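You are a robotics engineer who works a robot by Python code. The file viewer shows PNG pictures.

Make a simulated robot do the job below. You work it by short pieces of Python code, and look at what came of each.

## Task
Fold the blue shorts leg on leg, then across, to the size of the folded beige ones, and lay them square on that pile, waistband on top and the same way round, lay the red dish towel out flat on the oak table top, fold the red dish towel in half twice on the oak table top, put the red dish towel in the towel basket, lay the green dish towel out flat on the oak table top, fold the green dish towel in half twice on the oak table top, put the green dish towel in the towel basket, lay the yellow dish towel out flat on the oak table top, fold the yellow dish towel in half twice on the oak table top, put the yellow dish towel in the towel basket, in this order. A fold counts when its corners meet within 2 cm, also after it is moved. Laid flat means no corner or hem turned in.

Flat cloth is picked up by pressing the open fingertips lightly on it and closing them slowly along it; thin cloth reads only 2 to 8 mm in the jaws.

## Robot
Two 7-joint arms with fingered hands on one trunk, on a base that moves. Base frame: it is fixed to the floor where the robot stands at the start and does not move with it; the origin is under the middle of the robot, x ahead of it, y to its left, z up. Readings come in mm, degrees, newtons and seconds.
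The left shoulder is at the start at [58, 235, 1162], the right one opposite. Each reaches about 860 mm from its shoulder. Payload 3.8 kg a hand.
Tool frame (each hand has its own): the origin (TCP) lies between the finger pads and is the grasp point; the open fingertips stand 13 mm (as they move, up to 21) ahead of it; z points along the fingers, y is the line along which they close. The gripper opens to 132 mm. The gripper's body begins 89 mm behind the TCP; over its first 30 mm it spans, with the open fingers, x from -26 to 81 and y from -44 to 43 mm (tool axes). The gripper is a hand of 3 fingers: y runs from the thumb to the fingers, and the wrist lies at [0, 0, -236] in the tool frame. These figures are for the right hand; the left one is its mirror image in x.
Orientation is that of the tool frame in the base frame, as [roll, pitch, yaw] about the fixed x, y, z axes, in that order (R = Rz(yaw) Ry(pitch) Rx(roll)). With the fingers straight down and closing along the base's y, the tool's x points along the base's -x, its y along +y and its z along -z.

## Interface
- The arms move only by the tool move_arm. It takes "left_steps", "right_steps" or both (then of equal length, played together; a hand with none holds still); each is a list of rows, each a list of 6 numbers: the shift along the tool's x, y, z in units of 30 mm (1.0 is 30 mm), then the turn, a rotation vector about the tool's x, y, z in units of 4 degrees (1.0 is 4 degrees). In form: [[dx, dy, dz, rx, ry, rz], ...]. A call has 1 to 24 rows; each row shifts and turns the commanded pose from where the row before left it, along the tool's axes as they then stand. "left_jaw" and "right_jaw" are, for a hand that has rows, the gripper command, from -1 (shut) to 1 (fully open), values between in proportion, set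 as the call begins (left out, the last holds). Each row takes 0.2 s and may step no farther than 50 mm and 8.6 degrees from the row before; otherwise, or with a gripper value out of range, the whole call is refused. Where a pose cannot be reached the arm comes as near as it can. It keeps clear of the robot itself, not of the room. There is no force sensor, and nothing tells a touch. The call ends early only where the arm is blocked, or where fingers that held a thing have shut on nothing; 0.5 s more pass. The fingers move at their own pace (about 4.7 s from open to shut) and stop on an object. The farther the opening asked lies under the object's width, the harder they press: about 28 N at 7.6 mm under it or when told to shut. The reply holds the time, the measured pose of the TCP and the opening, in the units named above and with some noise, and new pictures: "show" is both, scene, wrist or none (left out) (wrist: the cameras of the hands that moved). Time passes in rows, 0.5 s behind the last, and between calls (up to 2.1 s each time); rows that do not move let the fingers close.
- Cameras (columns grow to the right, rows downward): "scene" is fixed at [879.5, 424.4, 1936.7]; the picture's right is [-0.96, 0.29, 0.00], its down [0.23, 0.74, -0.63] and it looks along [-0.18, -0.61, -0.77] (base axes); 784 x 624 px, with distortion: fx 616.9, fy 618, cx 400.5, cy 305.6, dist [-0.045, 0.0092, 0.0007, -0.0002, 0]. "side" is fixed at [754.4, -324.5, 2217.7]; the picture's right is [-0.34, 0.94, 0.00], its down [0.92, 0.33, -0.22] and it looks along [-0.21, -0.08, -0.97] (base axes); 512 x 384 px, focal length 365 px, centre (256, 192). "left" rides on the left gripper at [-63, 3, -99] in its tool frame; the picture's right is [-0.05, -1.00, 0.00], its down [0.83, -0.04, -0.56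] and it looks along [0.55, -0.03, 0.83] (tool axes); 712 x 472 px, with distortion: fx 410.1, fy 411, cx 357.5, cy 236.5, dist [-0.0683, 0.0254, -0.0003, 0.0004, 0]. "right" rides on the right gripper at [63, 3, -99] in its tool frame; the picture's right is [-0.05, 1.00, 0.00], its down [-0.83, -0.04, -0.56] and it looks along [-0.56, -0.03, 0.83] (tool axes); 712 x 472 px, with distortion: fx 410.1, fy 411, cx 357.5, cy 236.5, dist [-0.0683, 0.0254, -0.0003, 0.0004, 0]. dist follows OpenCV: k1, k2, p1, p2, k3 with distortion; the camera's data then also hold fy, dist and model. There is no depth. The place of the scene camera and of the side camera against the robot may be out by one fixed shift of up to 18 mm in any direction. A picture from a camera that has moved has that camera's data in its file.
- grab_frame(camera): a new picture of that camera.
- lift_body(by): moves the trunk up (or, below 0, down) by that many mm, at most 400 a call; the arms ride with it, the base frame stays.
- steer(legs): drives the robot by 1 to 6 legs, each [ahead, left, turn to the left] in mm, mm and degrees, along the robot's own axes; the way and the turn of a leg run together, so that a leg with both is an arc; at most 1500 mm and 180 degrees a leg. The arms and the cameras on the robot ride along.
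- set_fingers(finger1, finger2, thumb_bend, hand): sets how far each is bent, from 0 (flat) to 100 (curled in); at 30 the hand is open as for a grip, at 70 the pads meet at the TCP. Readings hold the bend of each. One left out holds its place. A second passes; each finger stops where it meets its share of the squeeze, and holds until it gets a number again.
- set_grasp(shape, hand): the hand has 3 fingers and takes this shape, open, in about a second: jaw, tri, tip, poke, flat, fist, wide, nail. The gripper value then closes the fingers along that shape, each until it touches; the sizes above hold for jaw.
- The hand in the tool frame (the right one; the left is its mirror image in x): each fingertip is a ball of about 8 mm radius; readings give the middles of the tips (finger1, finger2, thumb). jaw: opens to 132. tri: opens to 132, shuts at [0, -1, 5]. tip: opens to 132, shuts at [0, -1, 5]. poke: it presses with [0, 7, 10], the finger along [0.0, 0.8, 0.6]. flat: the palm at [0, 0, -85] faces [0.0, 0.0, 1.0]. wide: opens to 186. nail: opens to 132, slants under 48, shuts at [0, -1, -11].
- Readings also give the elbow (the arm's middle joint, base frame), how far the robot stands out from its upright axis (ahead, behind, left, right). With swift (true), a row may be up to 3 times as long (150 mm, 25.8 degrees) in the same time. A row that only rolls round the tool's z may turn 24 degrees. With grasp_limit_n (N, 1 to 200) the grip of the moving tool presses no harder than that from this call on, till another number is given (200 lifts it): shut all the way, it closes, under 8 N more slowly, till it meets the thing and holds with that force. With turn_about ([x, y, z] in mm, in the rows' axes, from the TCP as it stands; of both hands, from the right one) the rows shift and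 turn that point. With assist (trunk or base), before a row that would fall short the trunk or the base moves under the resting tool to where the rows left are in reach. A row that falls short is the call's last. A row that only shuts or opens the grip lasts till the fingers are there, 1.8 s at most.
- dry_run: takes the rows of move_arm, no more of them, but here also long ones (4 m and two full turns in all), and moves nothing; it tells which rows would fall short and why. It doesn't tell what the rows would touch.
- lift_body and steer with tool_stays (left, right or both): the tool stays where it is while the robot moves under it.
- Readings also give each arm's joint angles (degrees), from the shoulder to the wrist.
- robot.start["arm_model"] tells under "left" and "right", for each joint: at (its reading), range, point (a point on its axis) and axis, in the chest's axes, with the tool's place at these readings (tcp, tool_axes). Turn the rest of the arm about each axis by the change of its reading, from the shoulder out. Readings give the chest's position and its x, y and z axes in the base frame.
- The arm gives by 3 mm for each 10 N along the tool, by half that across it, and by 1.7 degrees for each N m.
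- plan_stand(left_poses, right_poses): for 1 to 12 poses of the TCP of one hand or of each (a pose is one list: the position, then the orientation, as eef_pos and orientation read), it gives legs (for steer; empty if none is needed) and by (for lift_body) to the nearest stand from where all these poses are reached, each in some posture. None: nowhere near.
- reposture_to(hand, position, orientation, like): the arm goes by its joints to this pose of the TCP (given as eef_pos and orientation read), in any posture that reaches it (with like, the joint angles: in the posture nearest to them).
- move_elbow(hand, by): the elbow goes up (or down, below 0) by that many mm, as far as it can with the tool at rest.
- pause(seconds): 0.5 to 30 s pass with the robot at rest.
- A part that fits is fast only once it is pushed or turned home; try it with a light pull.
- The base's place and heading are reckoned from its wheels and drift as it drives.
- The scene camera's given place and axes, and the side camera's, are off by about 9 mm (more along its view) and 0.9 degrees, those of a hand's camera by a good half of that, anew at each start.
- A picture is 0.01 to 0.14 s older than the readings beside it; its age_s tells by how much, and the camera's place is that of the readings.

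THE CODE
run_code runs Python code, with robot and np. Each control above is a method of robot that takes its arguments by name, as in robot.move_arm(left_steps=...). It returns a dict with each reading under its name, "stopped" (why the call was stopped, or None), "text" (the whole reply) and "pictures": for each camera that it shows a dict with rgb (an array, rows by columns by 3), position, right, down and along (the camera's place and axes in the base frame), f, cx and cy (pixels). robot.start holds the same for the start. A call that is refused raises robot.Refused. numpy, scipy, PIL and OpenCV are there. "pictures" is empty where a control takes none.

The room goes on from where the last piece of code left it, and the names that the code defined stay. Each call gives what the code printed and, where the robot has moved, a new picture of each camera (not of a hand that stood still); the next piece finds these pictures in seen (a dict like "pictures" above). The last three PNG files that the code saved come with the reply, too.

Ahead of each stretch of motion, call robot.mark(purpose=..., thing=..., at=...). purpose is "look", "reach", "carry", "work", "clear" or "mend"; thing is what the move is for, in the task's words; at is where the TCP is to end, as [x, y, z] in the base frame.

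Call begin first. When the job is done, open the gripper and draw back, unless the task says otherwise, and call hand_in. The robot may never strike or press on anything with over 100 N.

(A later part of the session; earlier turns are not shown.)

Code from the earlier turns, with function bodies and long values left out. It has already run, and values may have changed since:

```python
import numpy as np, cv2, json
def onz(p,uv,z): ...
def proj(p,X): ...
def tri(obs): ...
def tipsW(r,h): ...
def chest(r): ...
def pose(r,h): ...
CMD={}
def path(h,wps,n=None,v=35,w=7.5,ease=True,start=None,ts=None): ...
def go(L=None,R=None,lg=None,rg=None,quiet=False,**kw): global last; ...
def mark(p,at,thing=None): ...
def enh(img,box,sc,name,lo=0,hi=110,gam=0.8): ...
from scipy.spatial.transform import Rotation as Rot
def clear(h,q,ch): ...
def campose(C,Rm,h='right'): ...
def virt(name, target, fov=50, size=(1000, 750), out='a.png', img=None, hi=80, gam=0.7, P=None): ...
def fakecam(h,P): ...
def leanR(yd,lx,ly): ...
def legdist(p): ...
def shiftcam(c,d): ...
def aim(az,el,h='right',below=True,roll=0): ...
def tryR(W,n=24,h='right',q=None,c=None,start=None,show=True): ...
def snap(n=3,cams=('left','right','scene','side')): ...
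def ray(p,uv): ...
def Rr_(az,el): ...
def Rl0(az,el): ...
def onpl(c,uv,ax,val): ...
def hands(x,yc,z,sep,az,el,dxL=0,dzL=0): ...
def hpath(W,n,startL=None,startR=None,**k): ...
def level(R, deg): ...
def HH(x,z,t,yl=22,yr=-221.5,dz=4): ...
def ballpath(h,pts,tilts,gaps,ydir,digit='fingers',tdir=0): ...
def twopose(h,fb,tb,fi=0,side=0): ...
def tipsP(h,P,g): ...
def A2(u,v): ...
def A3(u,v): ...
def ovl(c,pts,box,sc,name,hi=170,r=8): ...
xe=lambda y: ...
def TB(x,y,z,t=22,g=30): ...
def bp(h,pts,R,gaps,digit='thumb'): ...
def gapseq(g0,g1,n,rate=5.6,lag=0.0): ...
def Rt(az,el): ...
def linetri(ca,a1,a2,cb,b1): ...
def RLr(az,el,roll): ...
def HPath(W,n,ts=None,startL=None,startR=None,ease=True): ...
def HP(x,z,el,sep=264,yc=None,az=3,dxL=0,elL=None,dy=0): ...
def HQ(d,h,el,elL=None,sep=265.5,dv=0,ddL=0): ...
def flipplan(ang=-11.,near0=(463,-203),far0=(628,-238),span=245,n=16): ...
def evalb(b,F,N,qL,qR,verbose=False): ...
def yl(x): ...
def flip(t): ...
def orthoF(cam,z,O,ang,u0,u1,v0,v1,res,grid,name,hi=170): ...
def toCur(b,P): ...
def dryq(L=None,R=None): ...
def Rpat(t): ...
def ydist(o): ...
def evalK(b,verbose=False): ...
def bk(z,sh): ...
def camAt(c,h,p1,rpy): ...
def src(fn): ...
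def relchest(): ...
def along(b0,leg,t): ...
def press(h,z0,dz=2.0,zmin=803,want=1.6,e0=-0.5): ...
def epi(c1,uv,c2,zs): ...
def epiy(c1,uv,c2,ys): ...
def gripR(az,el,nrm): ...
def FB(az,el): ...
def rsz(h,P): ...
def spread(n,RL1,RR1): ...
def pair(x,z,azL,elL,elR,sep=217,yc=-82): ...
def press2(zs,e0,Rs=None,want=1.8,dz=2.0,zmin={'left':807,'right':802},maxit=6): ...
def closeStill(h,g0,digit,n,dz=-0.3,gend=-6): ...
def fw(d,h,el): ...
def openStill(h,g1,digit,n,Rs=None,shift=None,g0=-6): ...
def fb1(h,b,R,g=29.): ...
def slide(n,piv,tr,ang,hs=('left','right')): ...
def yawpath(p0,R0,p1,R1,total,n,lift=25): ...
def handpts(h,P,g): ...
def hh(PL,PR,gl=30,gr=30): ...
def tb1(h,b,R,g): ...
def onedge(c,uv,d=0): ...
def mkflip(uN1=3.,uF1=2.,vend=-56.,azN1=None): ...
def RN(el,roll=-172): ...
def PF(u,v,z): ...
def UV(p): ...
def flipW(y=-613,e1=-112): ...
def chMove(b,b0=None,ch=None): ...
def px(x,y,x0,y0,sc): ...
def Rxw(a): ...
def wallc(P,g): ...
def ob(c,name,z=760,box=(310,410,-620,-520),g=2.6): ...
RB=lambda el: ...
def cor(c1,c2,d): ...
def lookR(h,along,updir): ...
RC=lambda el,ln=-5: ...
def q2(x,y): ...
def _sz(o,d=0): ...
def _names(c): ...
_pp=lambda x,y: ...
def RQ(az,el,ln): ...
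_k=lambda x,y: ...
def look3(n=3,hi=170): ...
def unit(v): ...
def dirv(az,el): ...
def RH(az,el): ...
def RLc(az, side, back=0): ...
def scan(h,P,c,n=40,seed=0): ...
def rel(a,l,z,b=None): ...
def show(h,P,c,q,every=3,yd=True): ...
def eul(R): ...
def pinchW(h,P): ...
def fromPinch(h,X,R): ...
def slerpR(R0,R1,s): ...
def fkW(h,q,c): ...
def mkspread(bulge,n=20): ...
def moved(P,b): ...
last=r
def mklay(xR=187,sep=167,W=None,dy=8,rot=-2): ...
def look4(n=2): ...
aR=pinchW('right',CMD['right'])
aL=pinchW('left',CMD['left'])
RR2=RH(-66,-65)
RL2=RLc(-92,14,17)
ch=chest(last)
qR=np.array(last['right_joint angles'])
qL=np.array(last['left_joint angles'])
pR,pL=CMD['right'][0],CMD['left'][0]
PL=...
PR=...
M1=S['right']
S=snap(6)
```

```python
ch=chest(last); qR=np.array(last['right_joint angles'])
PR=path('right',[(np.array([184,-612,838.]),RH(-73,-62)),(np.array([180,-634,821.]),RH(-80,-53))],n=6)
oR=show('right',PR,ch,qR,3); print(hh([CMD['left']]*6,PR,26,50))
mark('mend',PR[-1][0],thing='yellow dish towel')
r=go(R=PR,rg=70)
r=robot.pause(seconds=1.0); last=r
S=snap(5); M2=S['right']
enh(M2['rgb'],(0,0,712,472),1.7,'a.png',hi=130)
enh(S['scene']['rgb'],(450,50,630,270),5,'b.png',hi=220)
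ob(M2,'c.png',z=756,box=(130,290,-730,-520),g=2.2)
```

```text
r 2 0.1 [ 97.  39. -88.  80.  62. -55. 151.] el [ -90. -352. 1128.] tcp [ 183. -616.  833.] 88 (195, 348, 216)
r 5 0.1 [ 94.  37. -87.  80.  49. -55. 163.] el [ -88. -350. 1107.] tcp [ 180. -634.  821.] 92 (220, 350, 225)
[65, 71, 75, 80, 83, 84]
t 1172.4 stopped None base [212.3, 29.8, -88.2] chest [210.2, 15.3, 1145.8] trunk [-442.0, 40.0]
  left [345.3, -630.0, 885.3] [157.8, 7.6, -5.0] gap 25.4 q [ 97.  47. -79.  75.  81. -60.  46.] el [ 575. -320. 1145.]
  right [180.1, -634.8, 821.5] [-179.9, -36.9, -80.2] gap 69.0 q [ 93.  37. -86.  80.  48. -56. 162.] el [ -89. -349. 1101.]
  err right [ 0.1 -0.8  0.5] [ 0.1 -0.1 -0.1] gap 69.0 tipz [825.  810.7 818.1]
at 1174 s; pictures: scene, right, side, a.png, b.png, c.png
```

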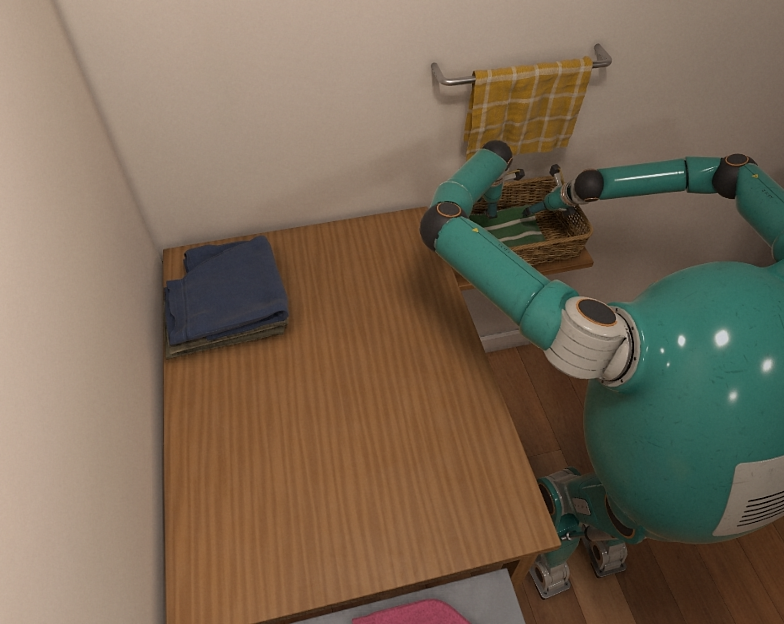

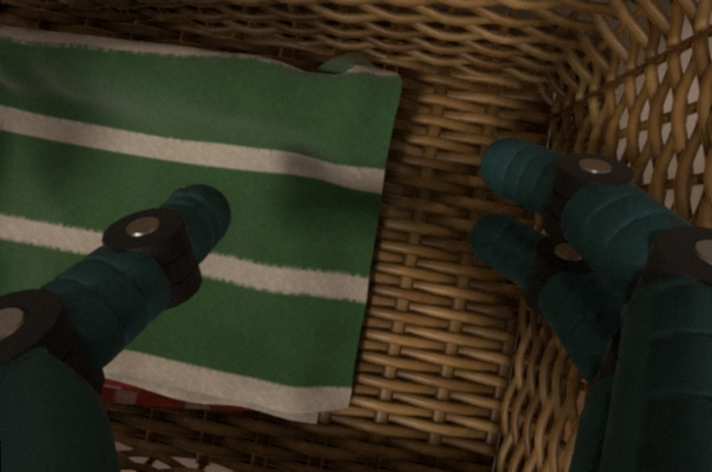

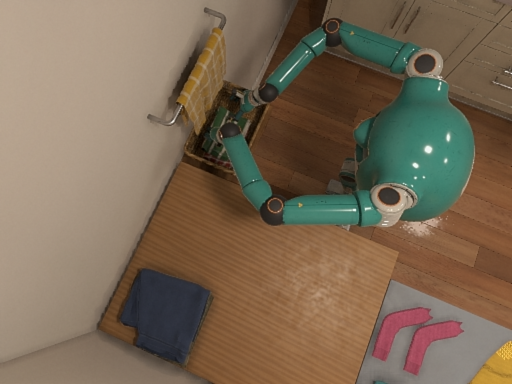

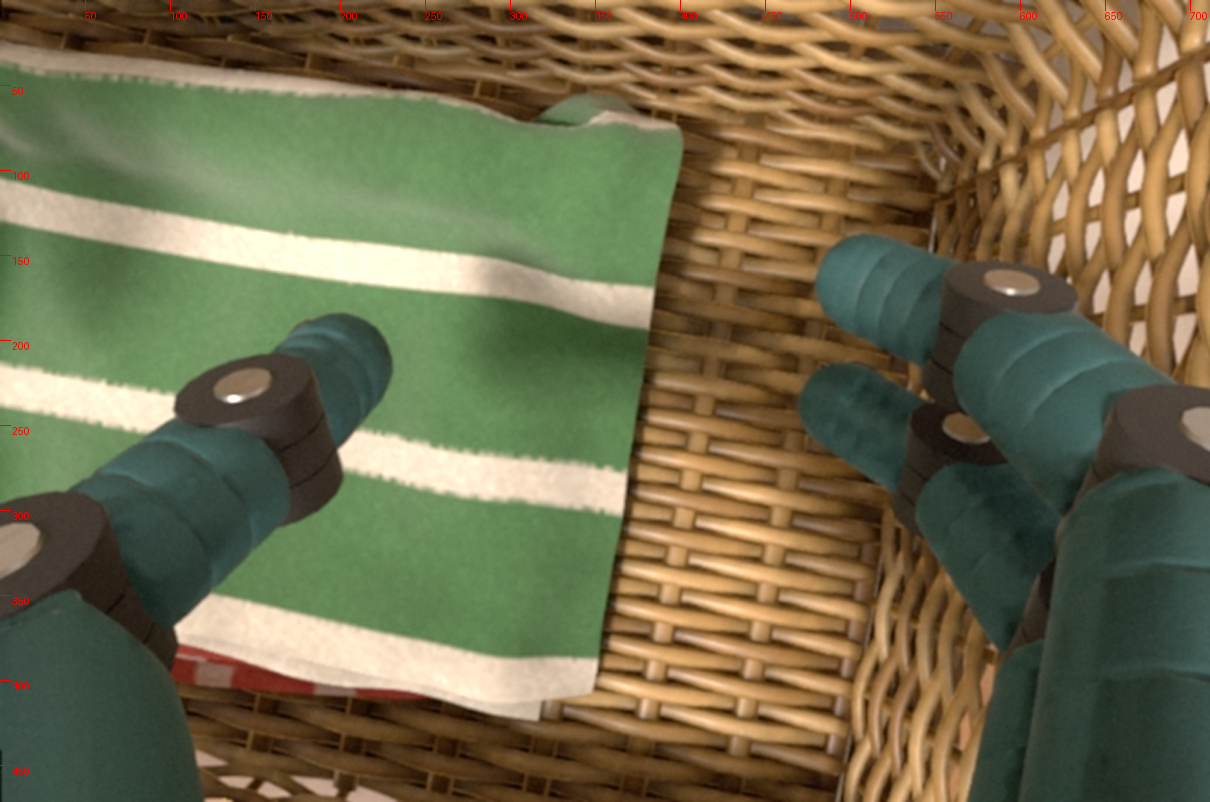

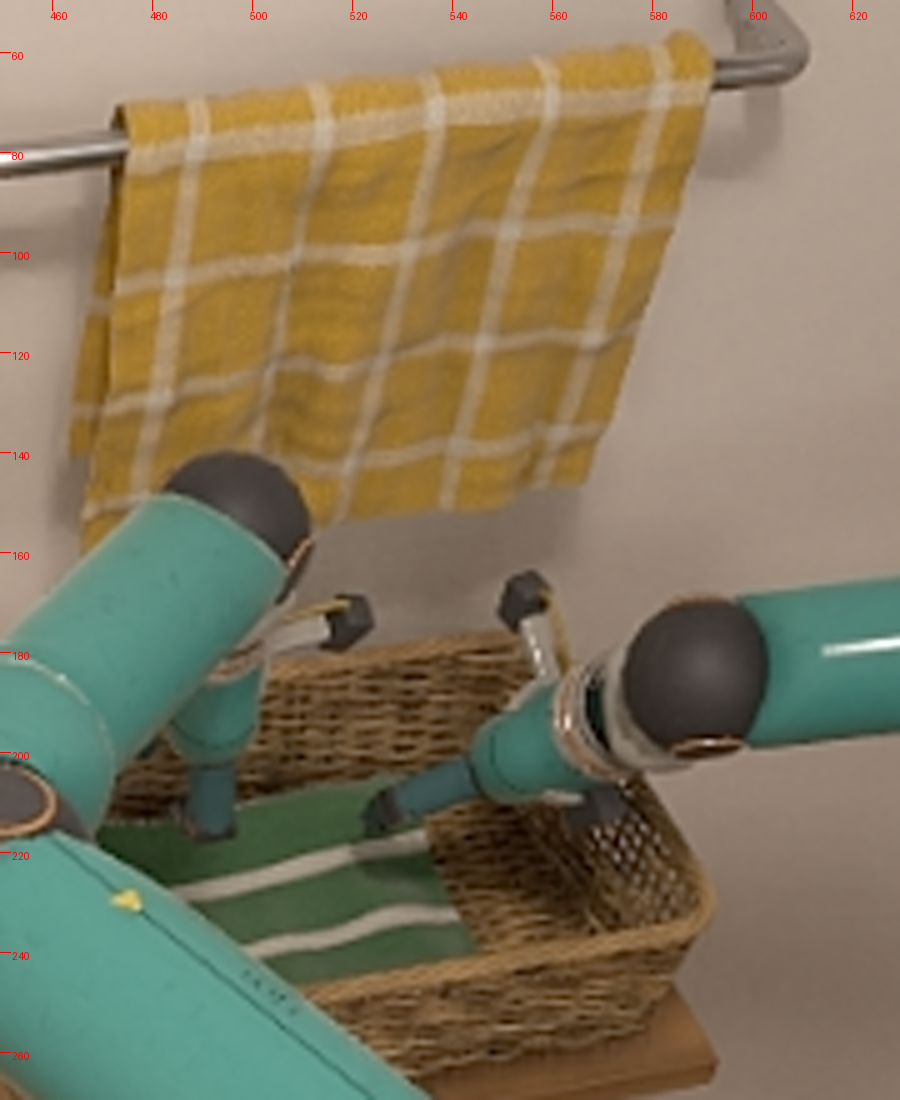

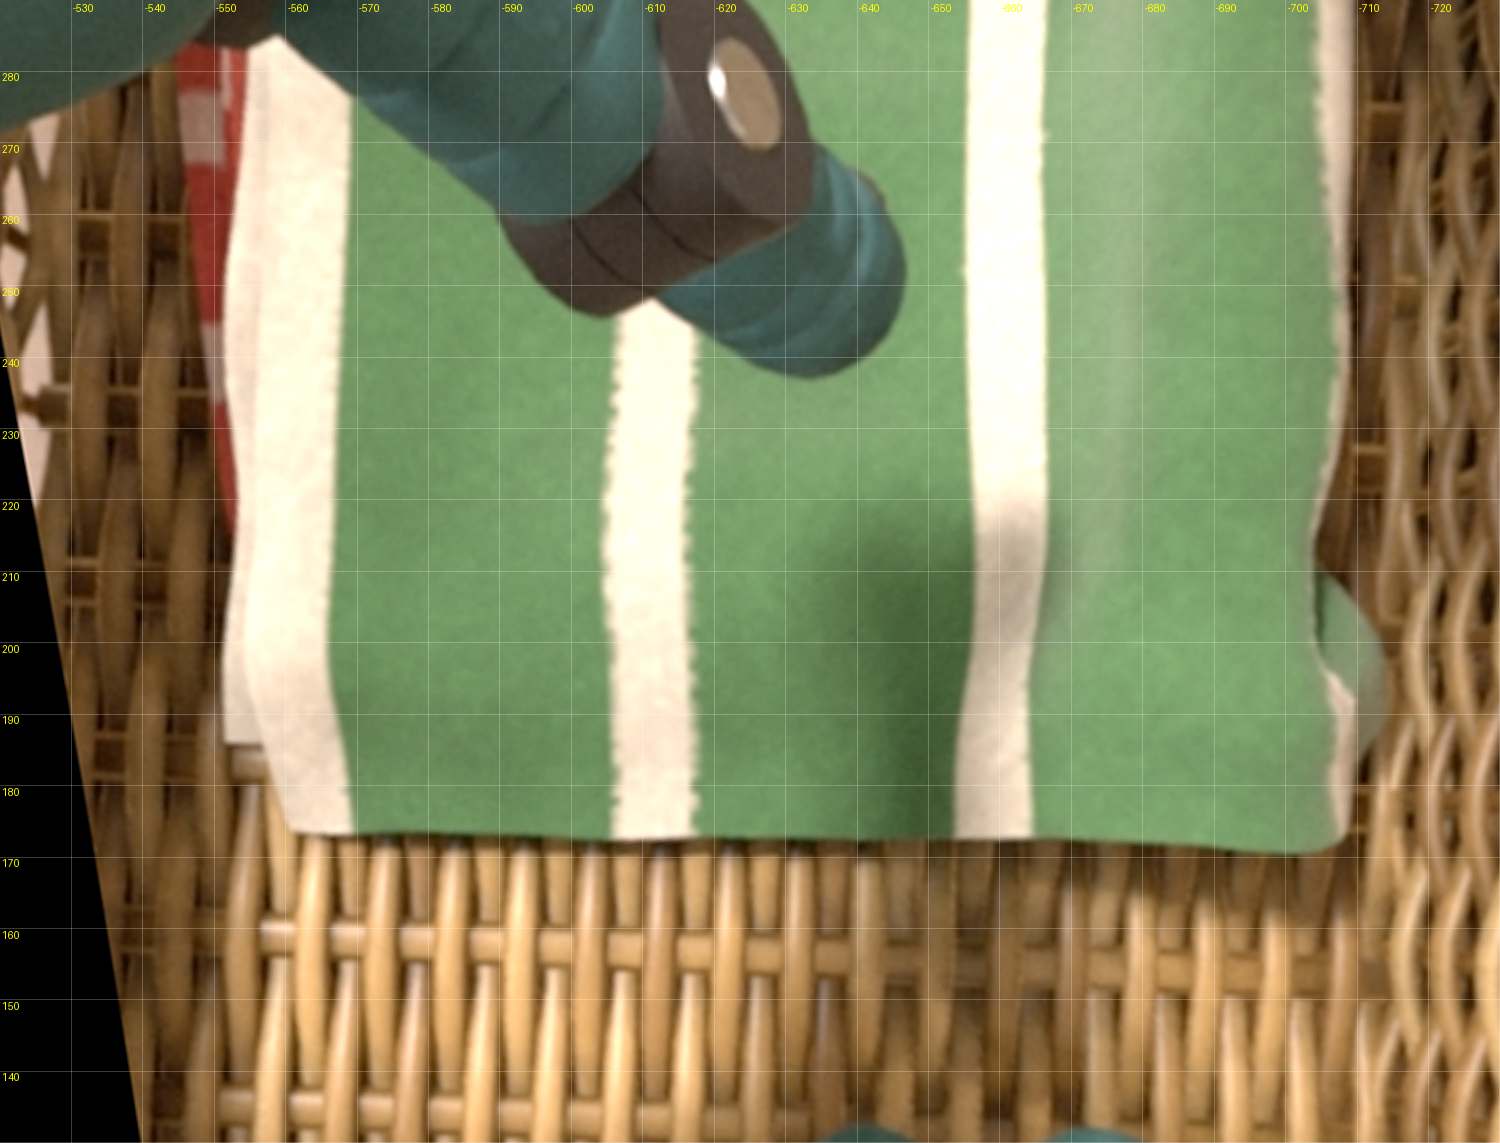

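```python
ch=chest(last); qR=np.array(last['right_joint angles'])
RT=RH(-84,-76)
PR=path('right',[tb1('right',np.array([197,-652,800.]),RT,30)],n=5)
oR=show('right',PR,ch,qR,5); print(hh([CMD['left']]*5,PR,26,50), np.round(tipsP('right',PR[-1],30)))
print('cam',PR[-1][0]+RT@np.array([81,3,-99]))
mark('mend',PR[-1][0])
r=go(R=PR+[PR[-1]]*1,rg=30)
S=snap(5,('right',)); M3=S['right']; print(M3['position'],M2['position'])
enh(M3['rgb'],(0,0,712,472),1.7,'a.png',hi=130)
```

```text
r 4 0.2 [ 97.  21. -82.  39.  83. -65. 127.] el [   4. -355. 1100.] tcp [ 174. -653.  804.] 32 (137, 350, 123)
[82, 75, 71, 70, 70] [[ 152. -668.  803.]
 [ 150. -645.  797.]
 [ 197. -652.  800.]]
cam [ 176.4 -708.   920.1]
t 1175.3 stopped None base [212.2, 29.9, -88.2] chest [210.1, 15.3, 1145.8] trunk [-442.0, 40.0]
  left [345.2, -630.0, 884.9] [157.8, 7.6, -5.0] gap 25.4 q [ 97.  47. -79.  75.  81. -60.  46.] el [ 575. -320. 1145.]
  right [173.5, -654.1, 804.5] [-179.9, -14.2, -84.0] gap 27.7 q [ 96.  21. -79.  39.  80. -67. 126.] el [   4. -354. 1095.]
  err right [-0.2 -0.8  0. ] [-0.2 -0.1  0. ] gap 27.7 tipz [802.6 796.6 800.3]
[ 171.2 -687.5  911.8] [ 172.7 -624.8  933.2]
at 1175 s; pictures: scene, right, side, a.png
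```

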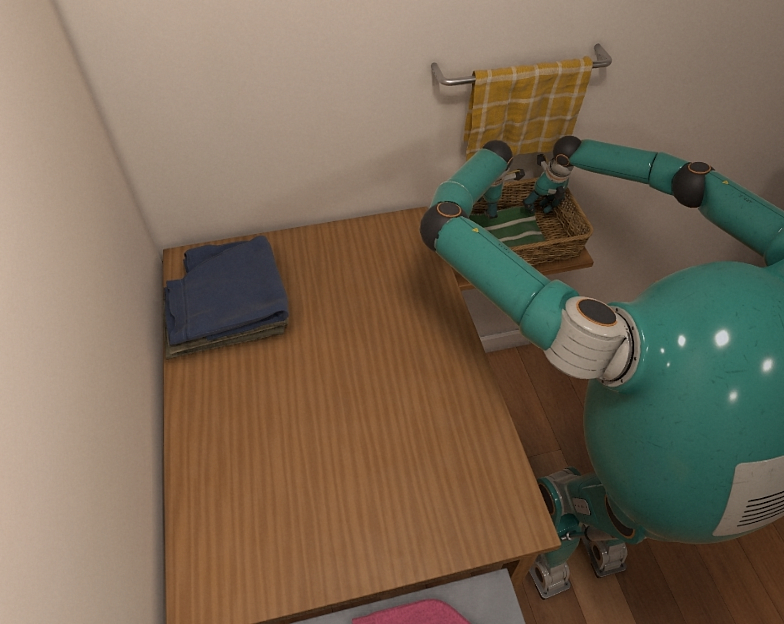

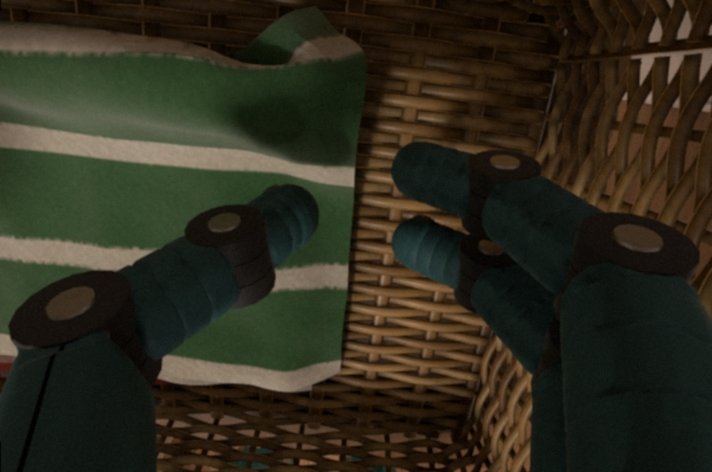

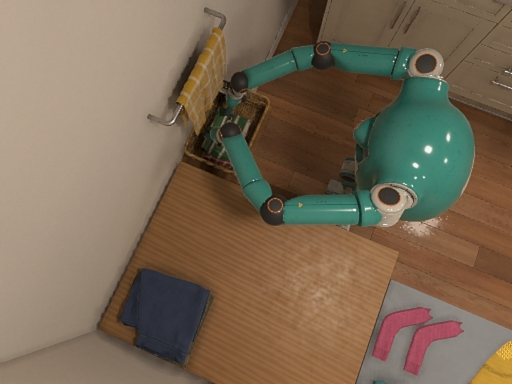

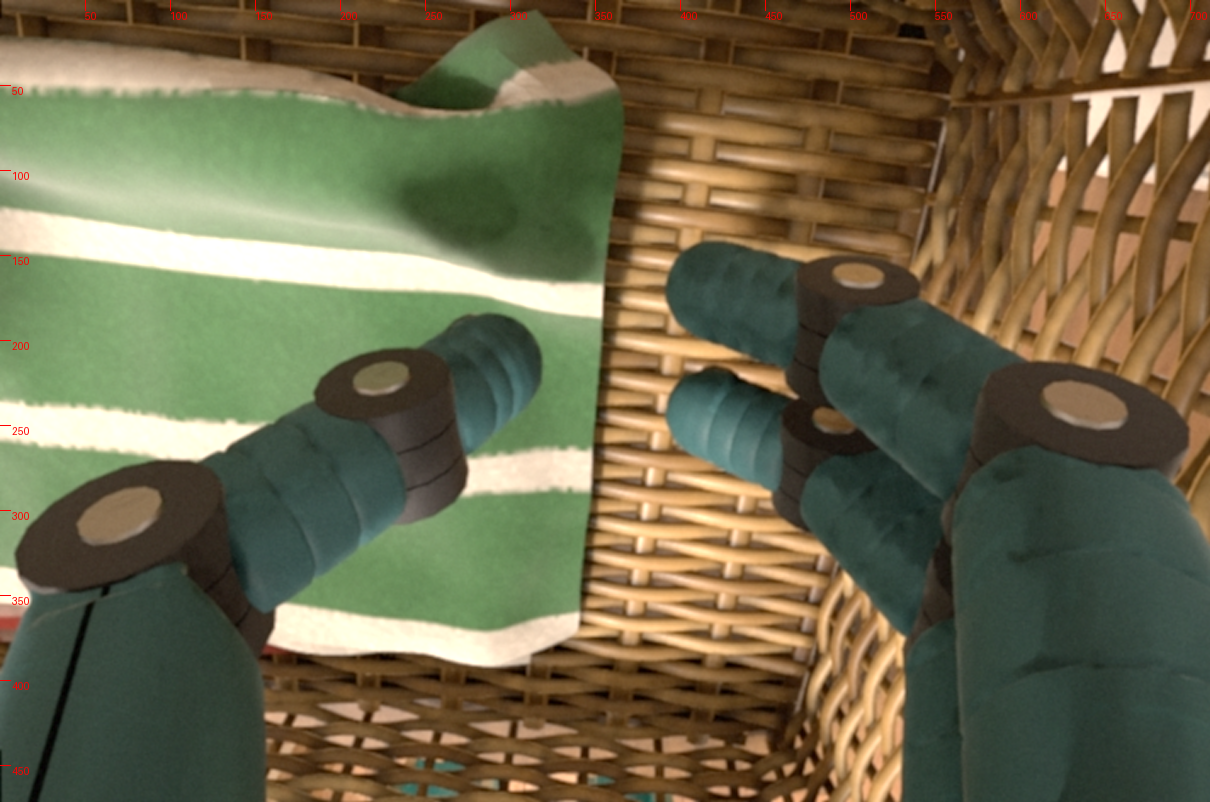

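```python
q_=lambda x,y:(x/1.7,y/1.7)
for k,a,b in (('pleat tip',(537,10),(590,94)),('hem s4',(620,95),(680,128)),('hem s3a',(603,283),(654,287)),('hem s3b',(601,318),(648,329)),('hem s2a',(592,450),(628,469)),('hem s2b',(589,491),(623,516)),('strip',(580,610),(598,659)),('Ccorner',(579,634),(593,692)),('Dcorner',(527,663),(538,720)),('notch',(493,108),(590,122))):
    X,res=tri([(M3,q_(*a)),(M2,q_(*b))]); print(k,np.round(X,1),np.round(res,1))
# dense stereo along stripe borders via plane sweep
def sweep(c1,c2,x,y,zs=np.arange(744,796,1.0),w=7):
    import cv2
    g=[cv2.GaussianBlur(c['rgb'].astype('float32').mean(2),(0,0),0.7) for c in (c1,c2)]
    xs,ys=np.meshgrid(np.arange(-w,w+.1,.5)+x,np.arange(-w,w+.1,.5)+y); best=[]
    for z in zs:
        P=np.c_[xs.ravel(),ys.ravel(),np.full(xs.size,z)]; v=[]
        for c,im_ in zip((c1,c2),g):
            u=np.array(proj(c,P)).reshape(-1,2).astype('float32')
            s=cv2.remap(im_,u[:,0].reshape(xs.shape),u[:,1].reshape(xs.shape),cv2.INTER_LINEAR); s=s-s.mean(); v.append(s/ (np.linalg.norm(s)+1e-6))
        best.append((v[0]*v[1]).sum())
    i=int(np.argmax(best)); return zs[i],round(float(best[i]),2)
for y in (-565,-608,-659,-700):
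    print(y,[(x,sweep(M2,M3,x,y)) for x in (182,195,210,230,260,290)])
enh(M3['rgb'],(200,0,400,130),6,'a.png',hi=100)
enh(M2['rgb'],(260,20,430,130),7,'b.png',hi=110)
```

```text
pleat tip [ 194.2 -714.9  753.1] [2.9 2.9]
hem s4 [ 172.4 -697.8  776.4] [0.4 0.4]
hem s3a [ 173.3 -662.1  767.2] [0.6 0.6]
hem s3b [ 173.3 -653.   759.8] [0.6 0.6]
hem s2a [ 173.4 -617.4  751.5] [0.7 0.7]
hem s2b [ 173.2 -605.   749.8] [1. 1.]
strip [ 174.  -566.7  747.9] [0.7 0.7]
Ccorner [ 173.9 -557.4  746.5] [0.6 0.6]
Dcorner [ 187.6 -549.7  751.3] [1.2 1.2]
notch [ 193.3 -693.7  783.1] [1.2 1.2]
-565 [(182, (np.float64(749.0), 0.92)), (195, (np.float64(759.0), 0.94)), (210, (np.float64(760.0), 0.99)), (230, (np.float64(759.0), 0.99)), (260, (np.float64(744.0), 0.58)), (290, (np.float64(769.0), 0.27))]
-608 [(182, (np.float64(751.0), 0.99)), (195, (np.float64(755.0), 0.98)), (210, (np.float64(795.0), 0.87)), (230, (np.float64(795.0), 0.11)), (260, (np.float64(782.0), 0.47)), (290, (np.float64(771.0), 0.73))]
-659 [(182, (np.float64(767.0), 0.94)), (195, (np.float64(766.0), 0.84)), (210, (np.float64(760.0), 0.81)), (230, (np.float64(759.0), 0.92)), (260, (np.float64(756.0), 0.92)), (290, (np.float64(752.0), 0.97))]
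-700 [(182, (np.float64(767.0), 0.54)), (195, (np.float64(774.0), 0.62)), (210, (np.float64(779.0), 0.56)), (230, (np.float64(777.0), 0.75)), (260, (np.float64(778.0), 0.84)), (290, (np.float64(770.0), 0.46))]
at 1175 s; pictures: a.png, b.png
```

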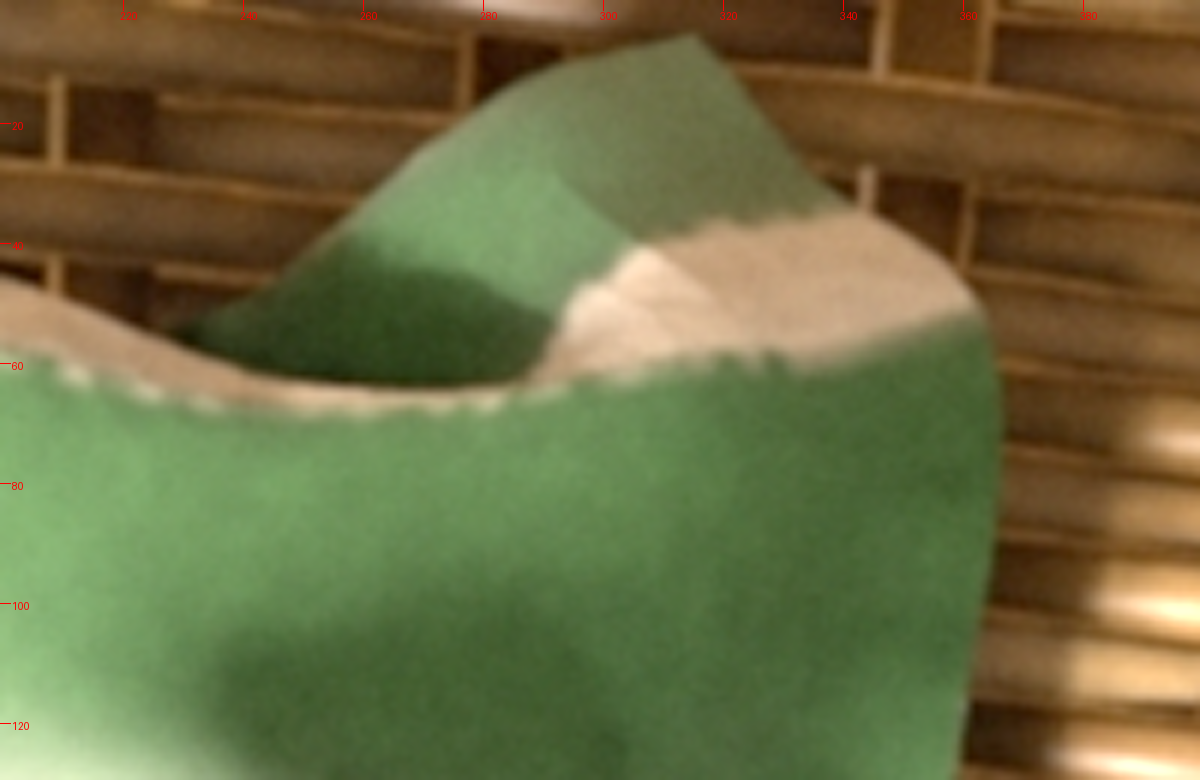

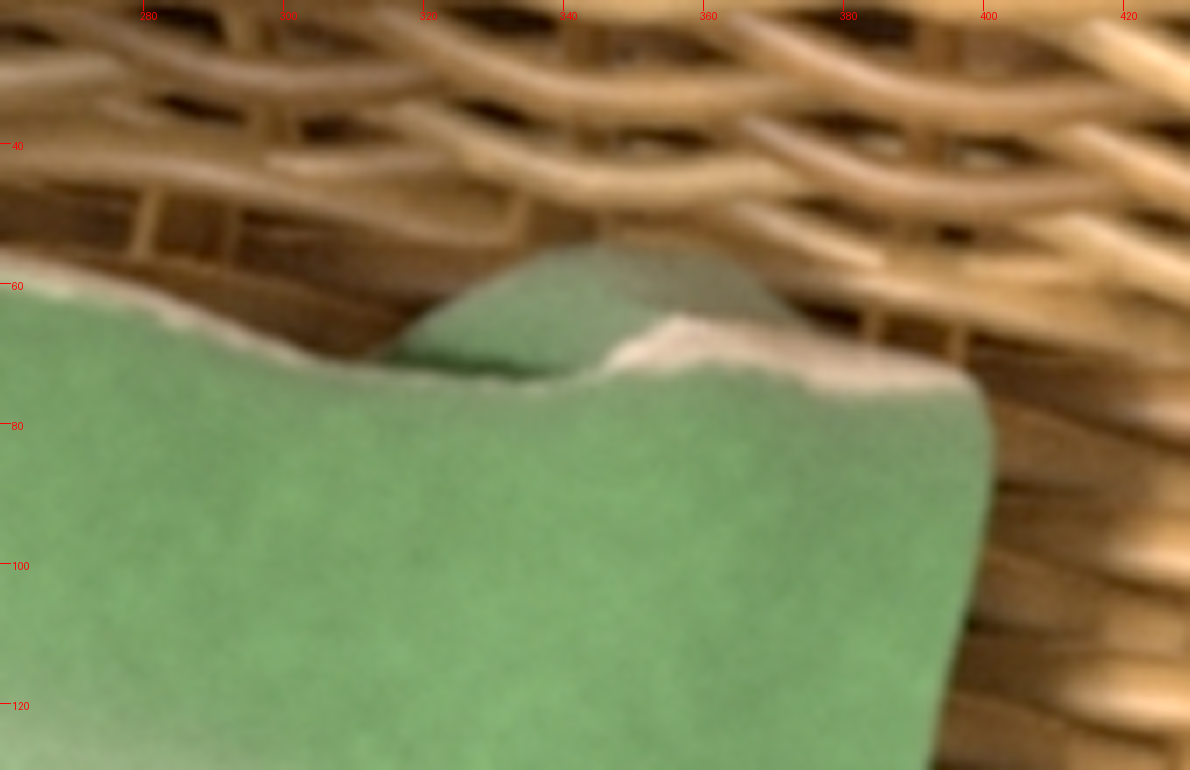

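```python
ch=chest(last); qR=np.array(last['right_joint angles']); qL=np.array(last['left_joint angles'])
def Ryw(d): return Rot.from_euler('y',d,degrees=True).as_matrix()
RD=Ryw(10)@RH(-90,-84)
PR=path('right',[tb1('right',np.array([186,-600,790.]),Ryw(6)@RH(-88,-81),18),tb1('right',np.array([180.5,-574,766.]),RD,14)],n=9)
PL=path('left',[(np.array([345,-580,930.]),RLc(-92,15,20)),(np.array([400,-440,1010.]),RLc(-90,35,15))],n=9)
oR=show('right',PR,ch,qR,9); oL=show('left',PL,ch,qL,9); print(hh(PL,PR,26,20), np.round(tipsP('right',PR[-1],14)))
mark('mend',PR[-1][0])
r=go(L=PL,R=PR,rg=14)
print(np.round(tipsW(last,'right'),1))
S=snap(5,('right',)); M4=S['right']
enh(M4['rgb'],(150,60,560,360),2.8,'a.png',hi=130)
```

```text
r 8 0.1 [ 95.  22. -84.  53.  78. -78. 145.] el [  -3. -353. 1088.] tcp [ 166. -574.  773.] 93 (189, 352, 173)
l 8 0.2 [ 85.  88. -61. 116. 115. -54.  37.] el [ 734. -166. 1199.] tcp [ 400. -440. 1010.] 206 (280, 577, 349)
[67, 66, 71, 83, 102, 110, 119, 135, 145] [[ 151. -586.  772.]
 [ 151. -562.  770.]
 [ 181. -574.  766.]]
t 1177.7 stopped None base [212.3, 29.8, -88.2] chest [210.2, 15.1, 1145.7] trunk [-442.0, 40.0]
  left [400.1, -440.5, 1009.8] [161.7, 33.7, -10.3] gap 25.4 q [ 86.  88. -62. 116. 115. -54.  37.] el [ 734. -166. 1200.]
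  right [166.1, -574.3, 772.9] [170.1, -5.9, -89.1] gap 13.7 q [ 95.  22. -85.  52.  78. -78. 145.] el [  -2. -353. 1089.]
  err left [ 0.1 -0.5 -0.2] [-0.1  0.1  0.1] gap 25.4 tipz [1017.3 1004.3 1000.4]
  err right [-0.1 -0.8 -0.3] [ 0.  -0.2 -0.1] gap 13.7 tipz [772.3 769.1 766.6]
[[ 150.7 -587.3  772.3]
 [ 150.1 -562.4  769.1]
 [ 181.4 -574.9  766.6]]
at 1178 s; pictures: scene, right, left, side, a.png
```

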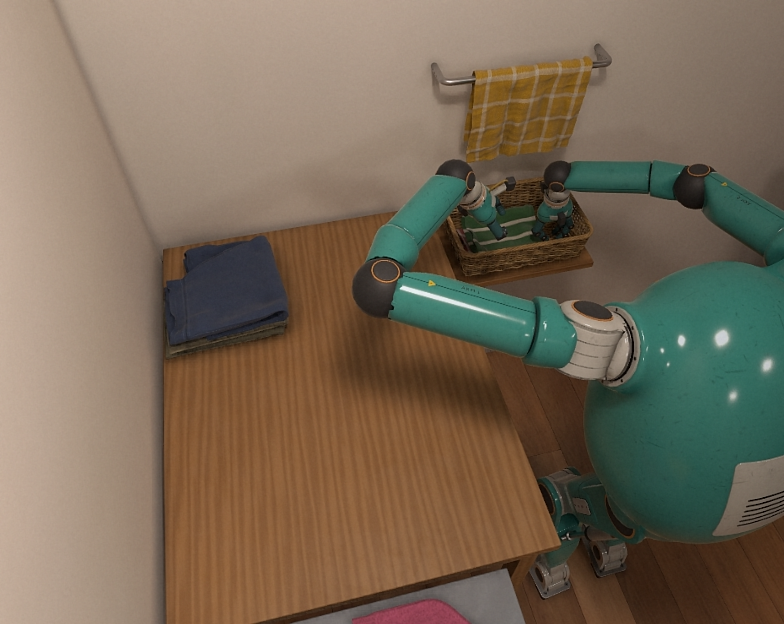

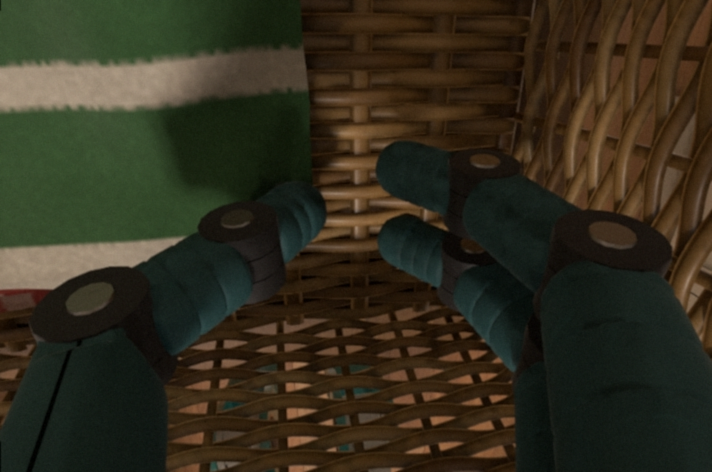

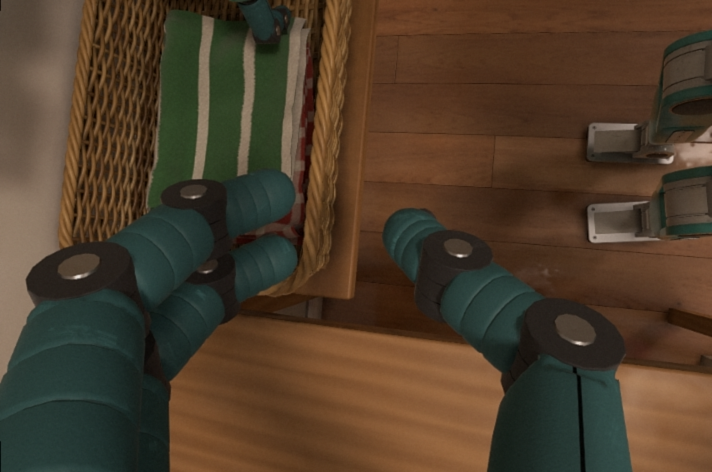

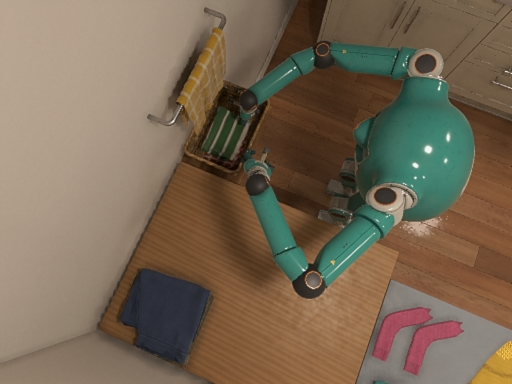

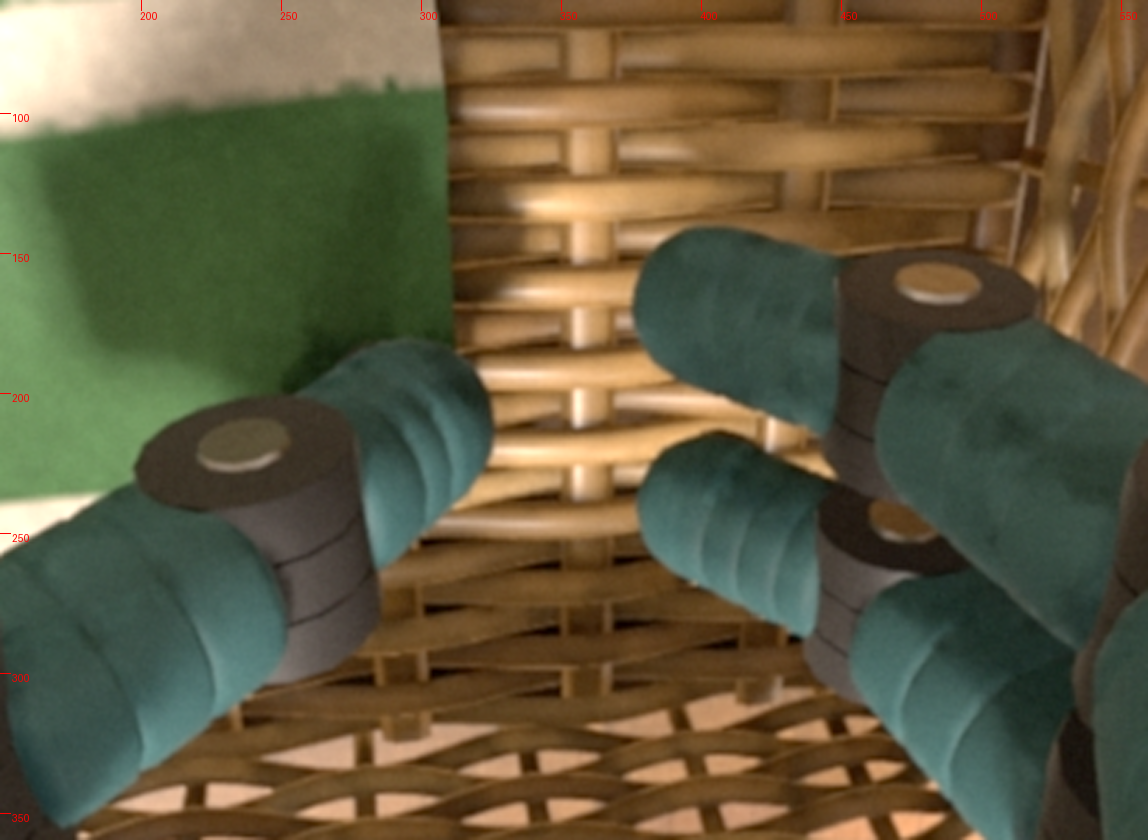

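```python
print(onz(M4,(311,175),748), onz(M4,(150+440/2.8,60+88/2.8),750))
def zerr(h): return pose(last,h)[0][2]-CMD[h][0][2]
def pressDown(h,e0,want=1.0,dz=1.5,maxit=5):
    for i in range(maxit):
        e=zerr(h)-e0; print('  z',round(CMD[h][0][2],1),'defl',round(e,1),np.round(tipsW(last,h)[:,2],1))
        if e>=want-0.2: return True
        st=dz if e<0.4 else max(0.6,want-e)
        P=[(CMD[h][0]-np.array([0,0,st]),CMD[h][1])]
        go(**{('L' if h=='left' else 'R'):P},quiet=True)
    print('  z',round(CMD[h][0][2],1),'defl',round(zerr(h)-e0,1)); return False
PR=path('right',[tb1('right',np.array([182,-573,757.]),RD,14)],n=3)
mark('mend',PR[-1][0])
r=go(R=PR,quiet=True)
pressDown('right',-0.3,want=1.1)
S=snap(3,('right',)); enh(S['right']['rgb'],(150,60,560,360),2.8,'a.png',hi=130)
```

```text
[ 174.7 -579.7  748. ] [ 173.6 -605.5  750. ]
  err right [ 0.1 -0.3 -0.1] [ 0.  -0.2 -0.1] gap 13.7 tipz [763.5 760.3 757.8]
  z 764.2 defl 0.2 [763.5 760.3 757.8]
  err right [ 0.1 -0.5  0.5] [ 0.  -0.2 -0.1] gap 13.7 tipz [762.6 759.4 756.9]
  z 762.7 defl 0.8 [762.6 759.4 756.9]
  err right [ 0.2 -0.4  1.1] [ 0.  -0.2 -0.1] gap 13.7 tipz [762.6 759.4 756.9]
  z 762.1 defl 1.4 [762.6 759.4 756.9]
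at 1180 s; pictures: scene, right, side, a.png
```

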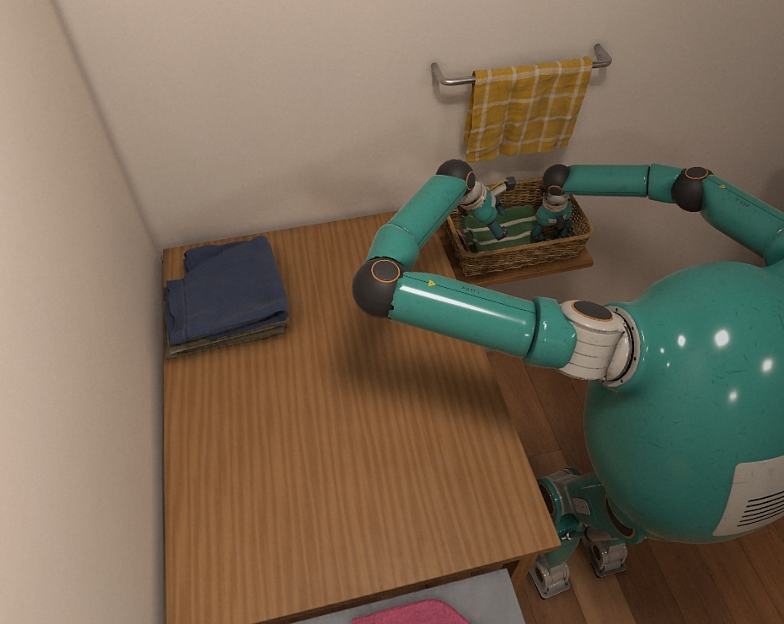

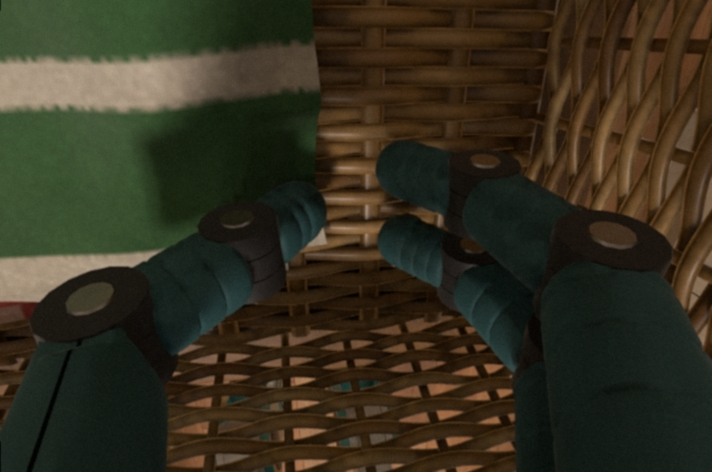

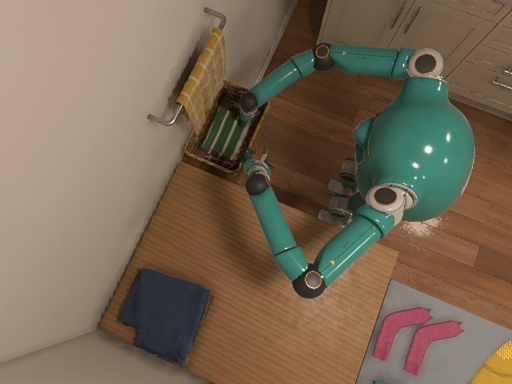

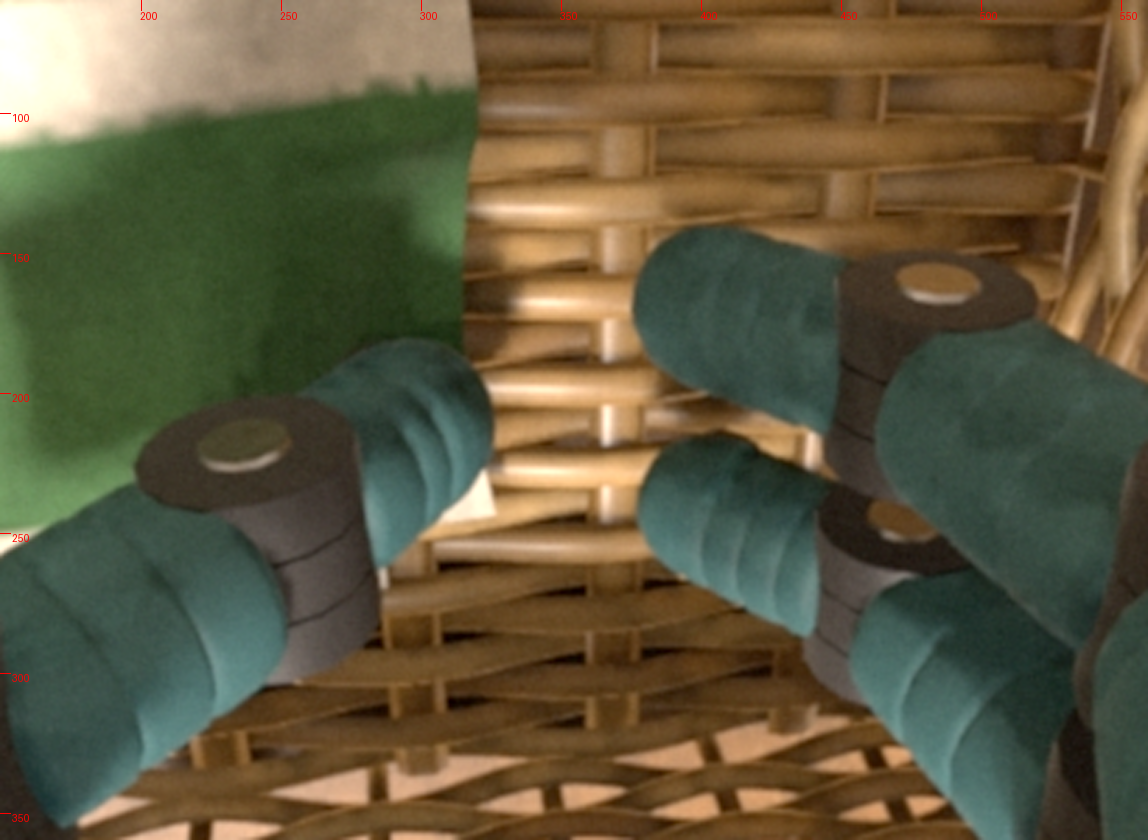

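```python
print('wall',onz(M4,(516,140),745),onz(M2,(507,420),745))
b_=tipsP('right',CMD['right'],14)[2]; print(b_)
RD2=Ryw(15)@RH(-90,-84)
PR=path('right',[tb1('right',b_+np.array([-26,-1,-0.3]),RD2,14)],n=5)
print(np.round(tipsP('right',PR[-1],14)))
mark('mend',PR[-1][0])
r=go(R=PR)
S=snap(3,('right','left')); enh(S['right']['rgb'],(100,20,560,360),2.5,'a.png',hi=130)
enh(S['left']['rgb'],(140,0,360,130),5,'b.png',hi=150)
```

```text
wall [ 103.8 -584.7  745. ] [ 101.6 -561.8  745. ]
[ 182.5 -573.   755. ]
[[ 128. -586.  764.]
 [ 127. -562.  761.]
 [ 157. -574.  755.]]
t 1181.2 stopped None base [212.3, 29.8, -88.2] chest [210.2, 15.3, 1145.8] trunk [-442.0, 40.0]
  left [400.0, -440.6, 1009.8] [161.7, 33.7, -10.3] gap 25.4 q [ 86.  88. -62. 116. 115. -54.  37.] el [ 734. -166. 1200.]
  right [142.8, -574.4, 764.0] [165.1, -5.8, -88.6] gap 13.7 q [ 95.  21. -87.  51.  76. -80. 145.] el [  -1. -352. 1085.]
  err right [-0.1 -0.9  0.9] [-0.  -0.2 -0.1] gap 13.7 tipz [764.7 761.6 756.4]
at 1181 s; pictures: scene, right, side, a.png, b.png
```

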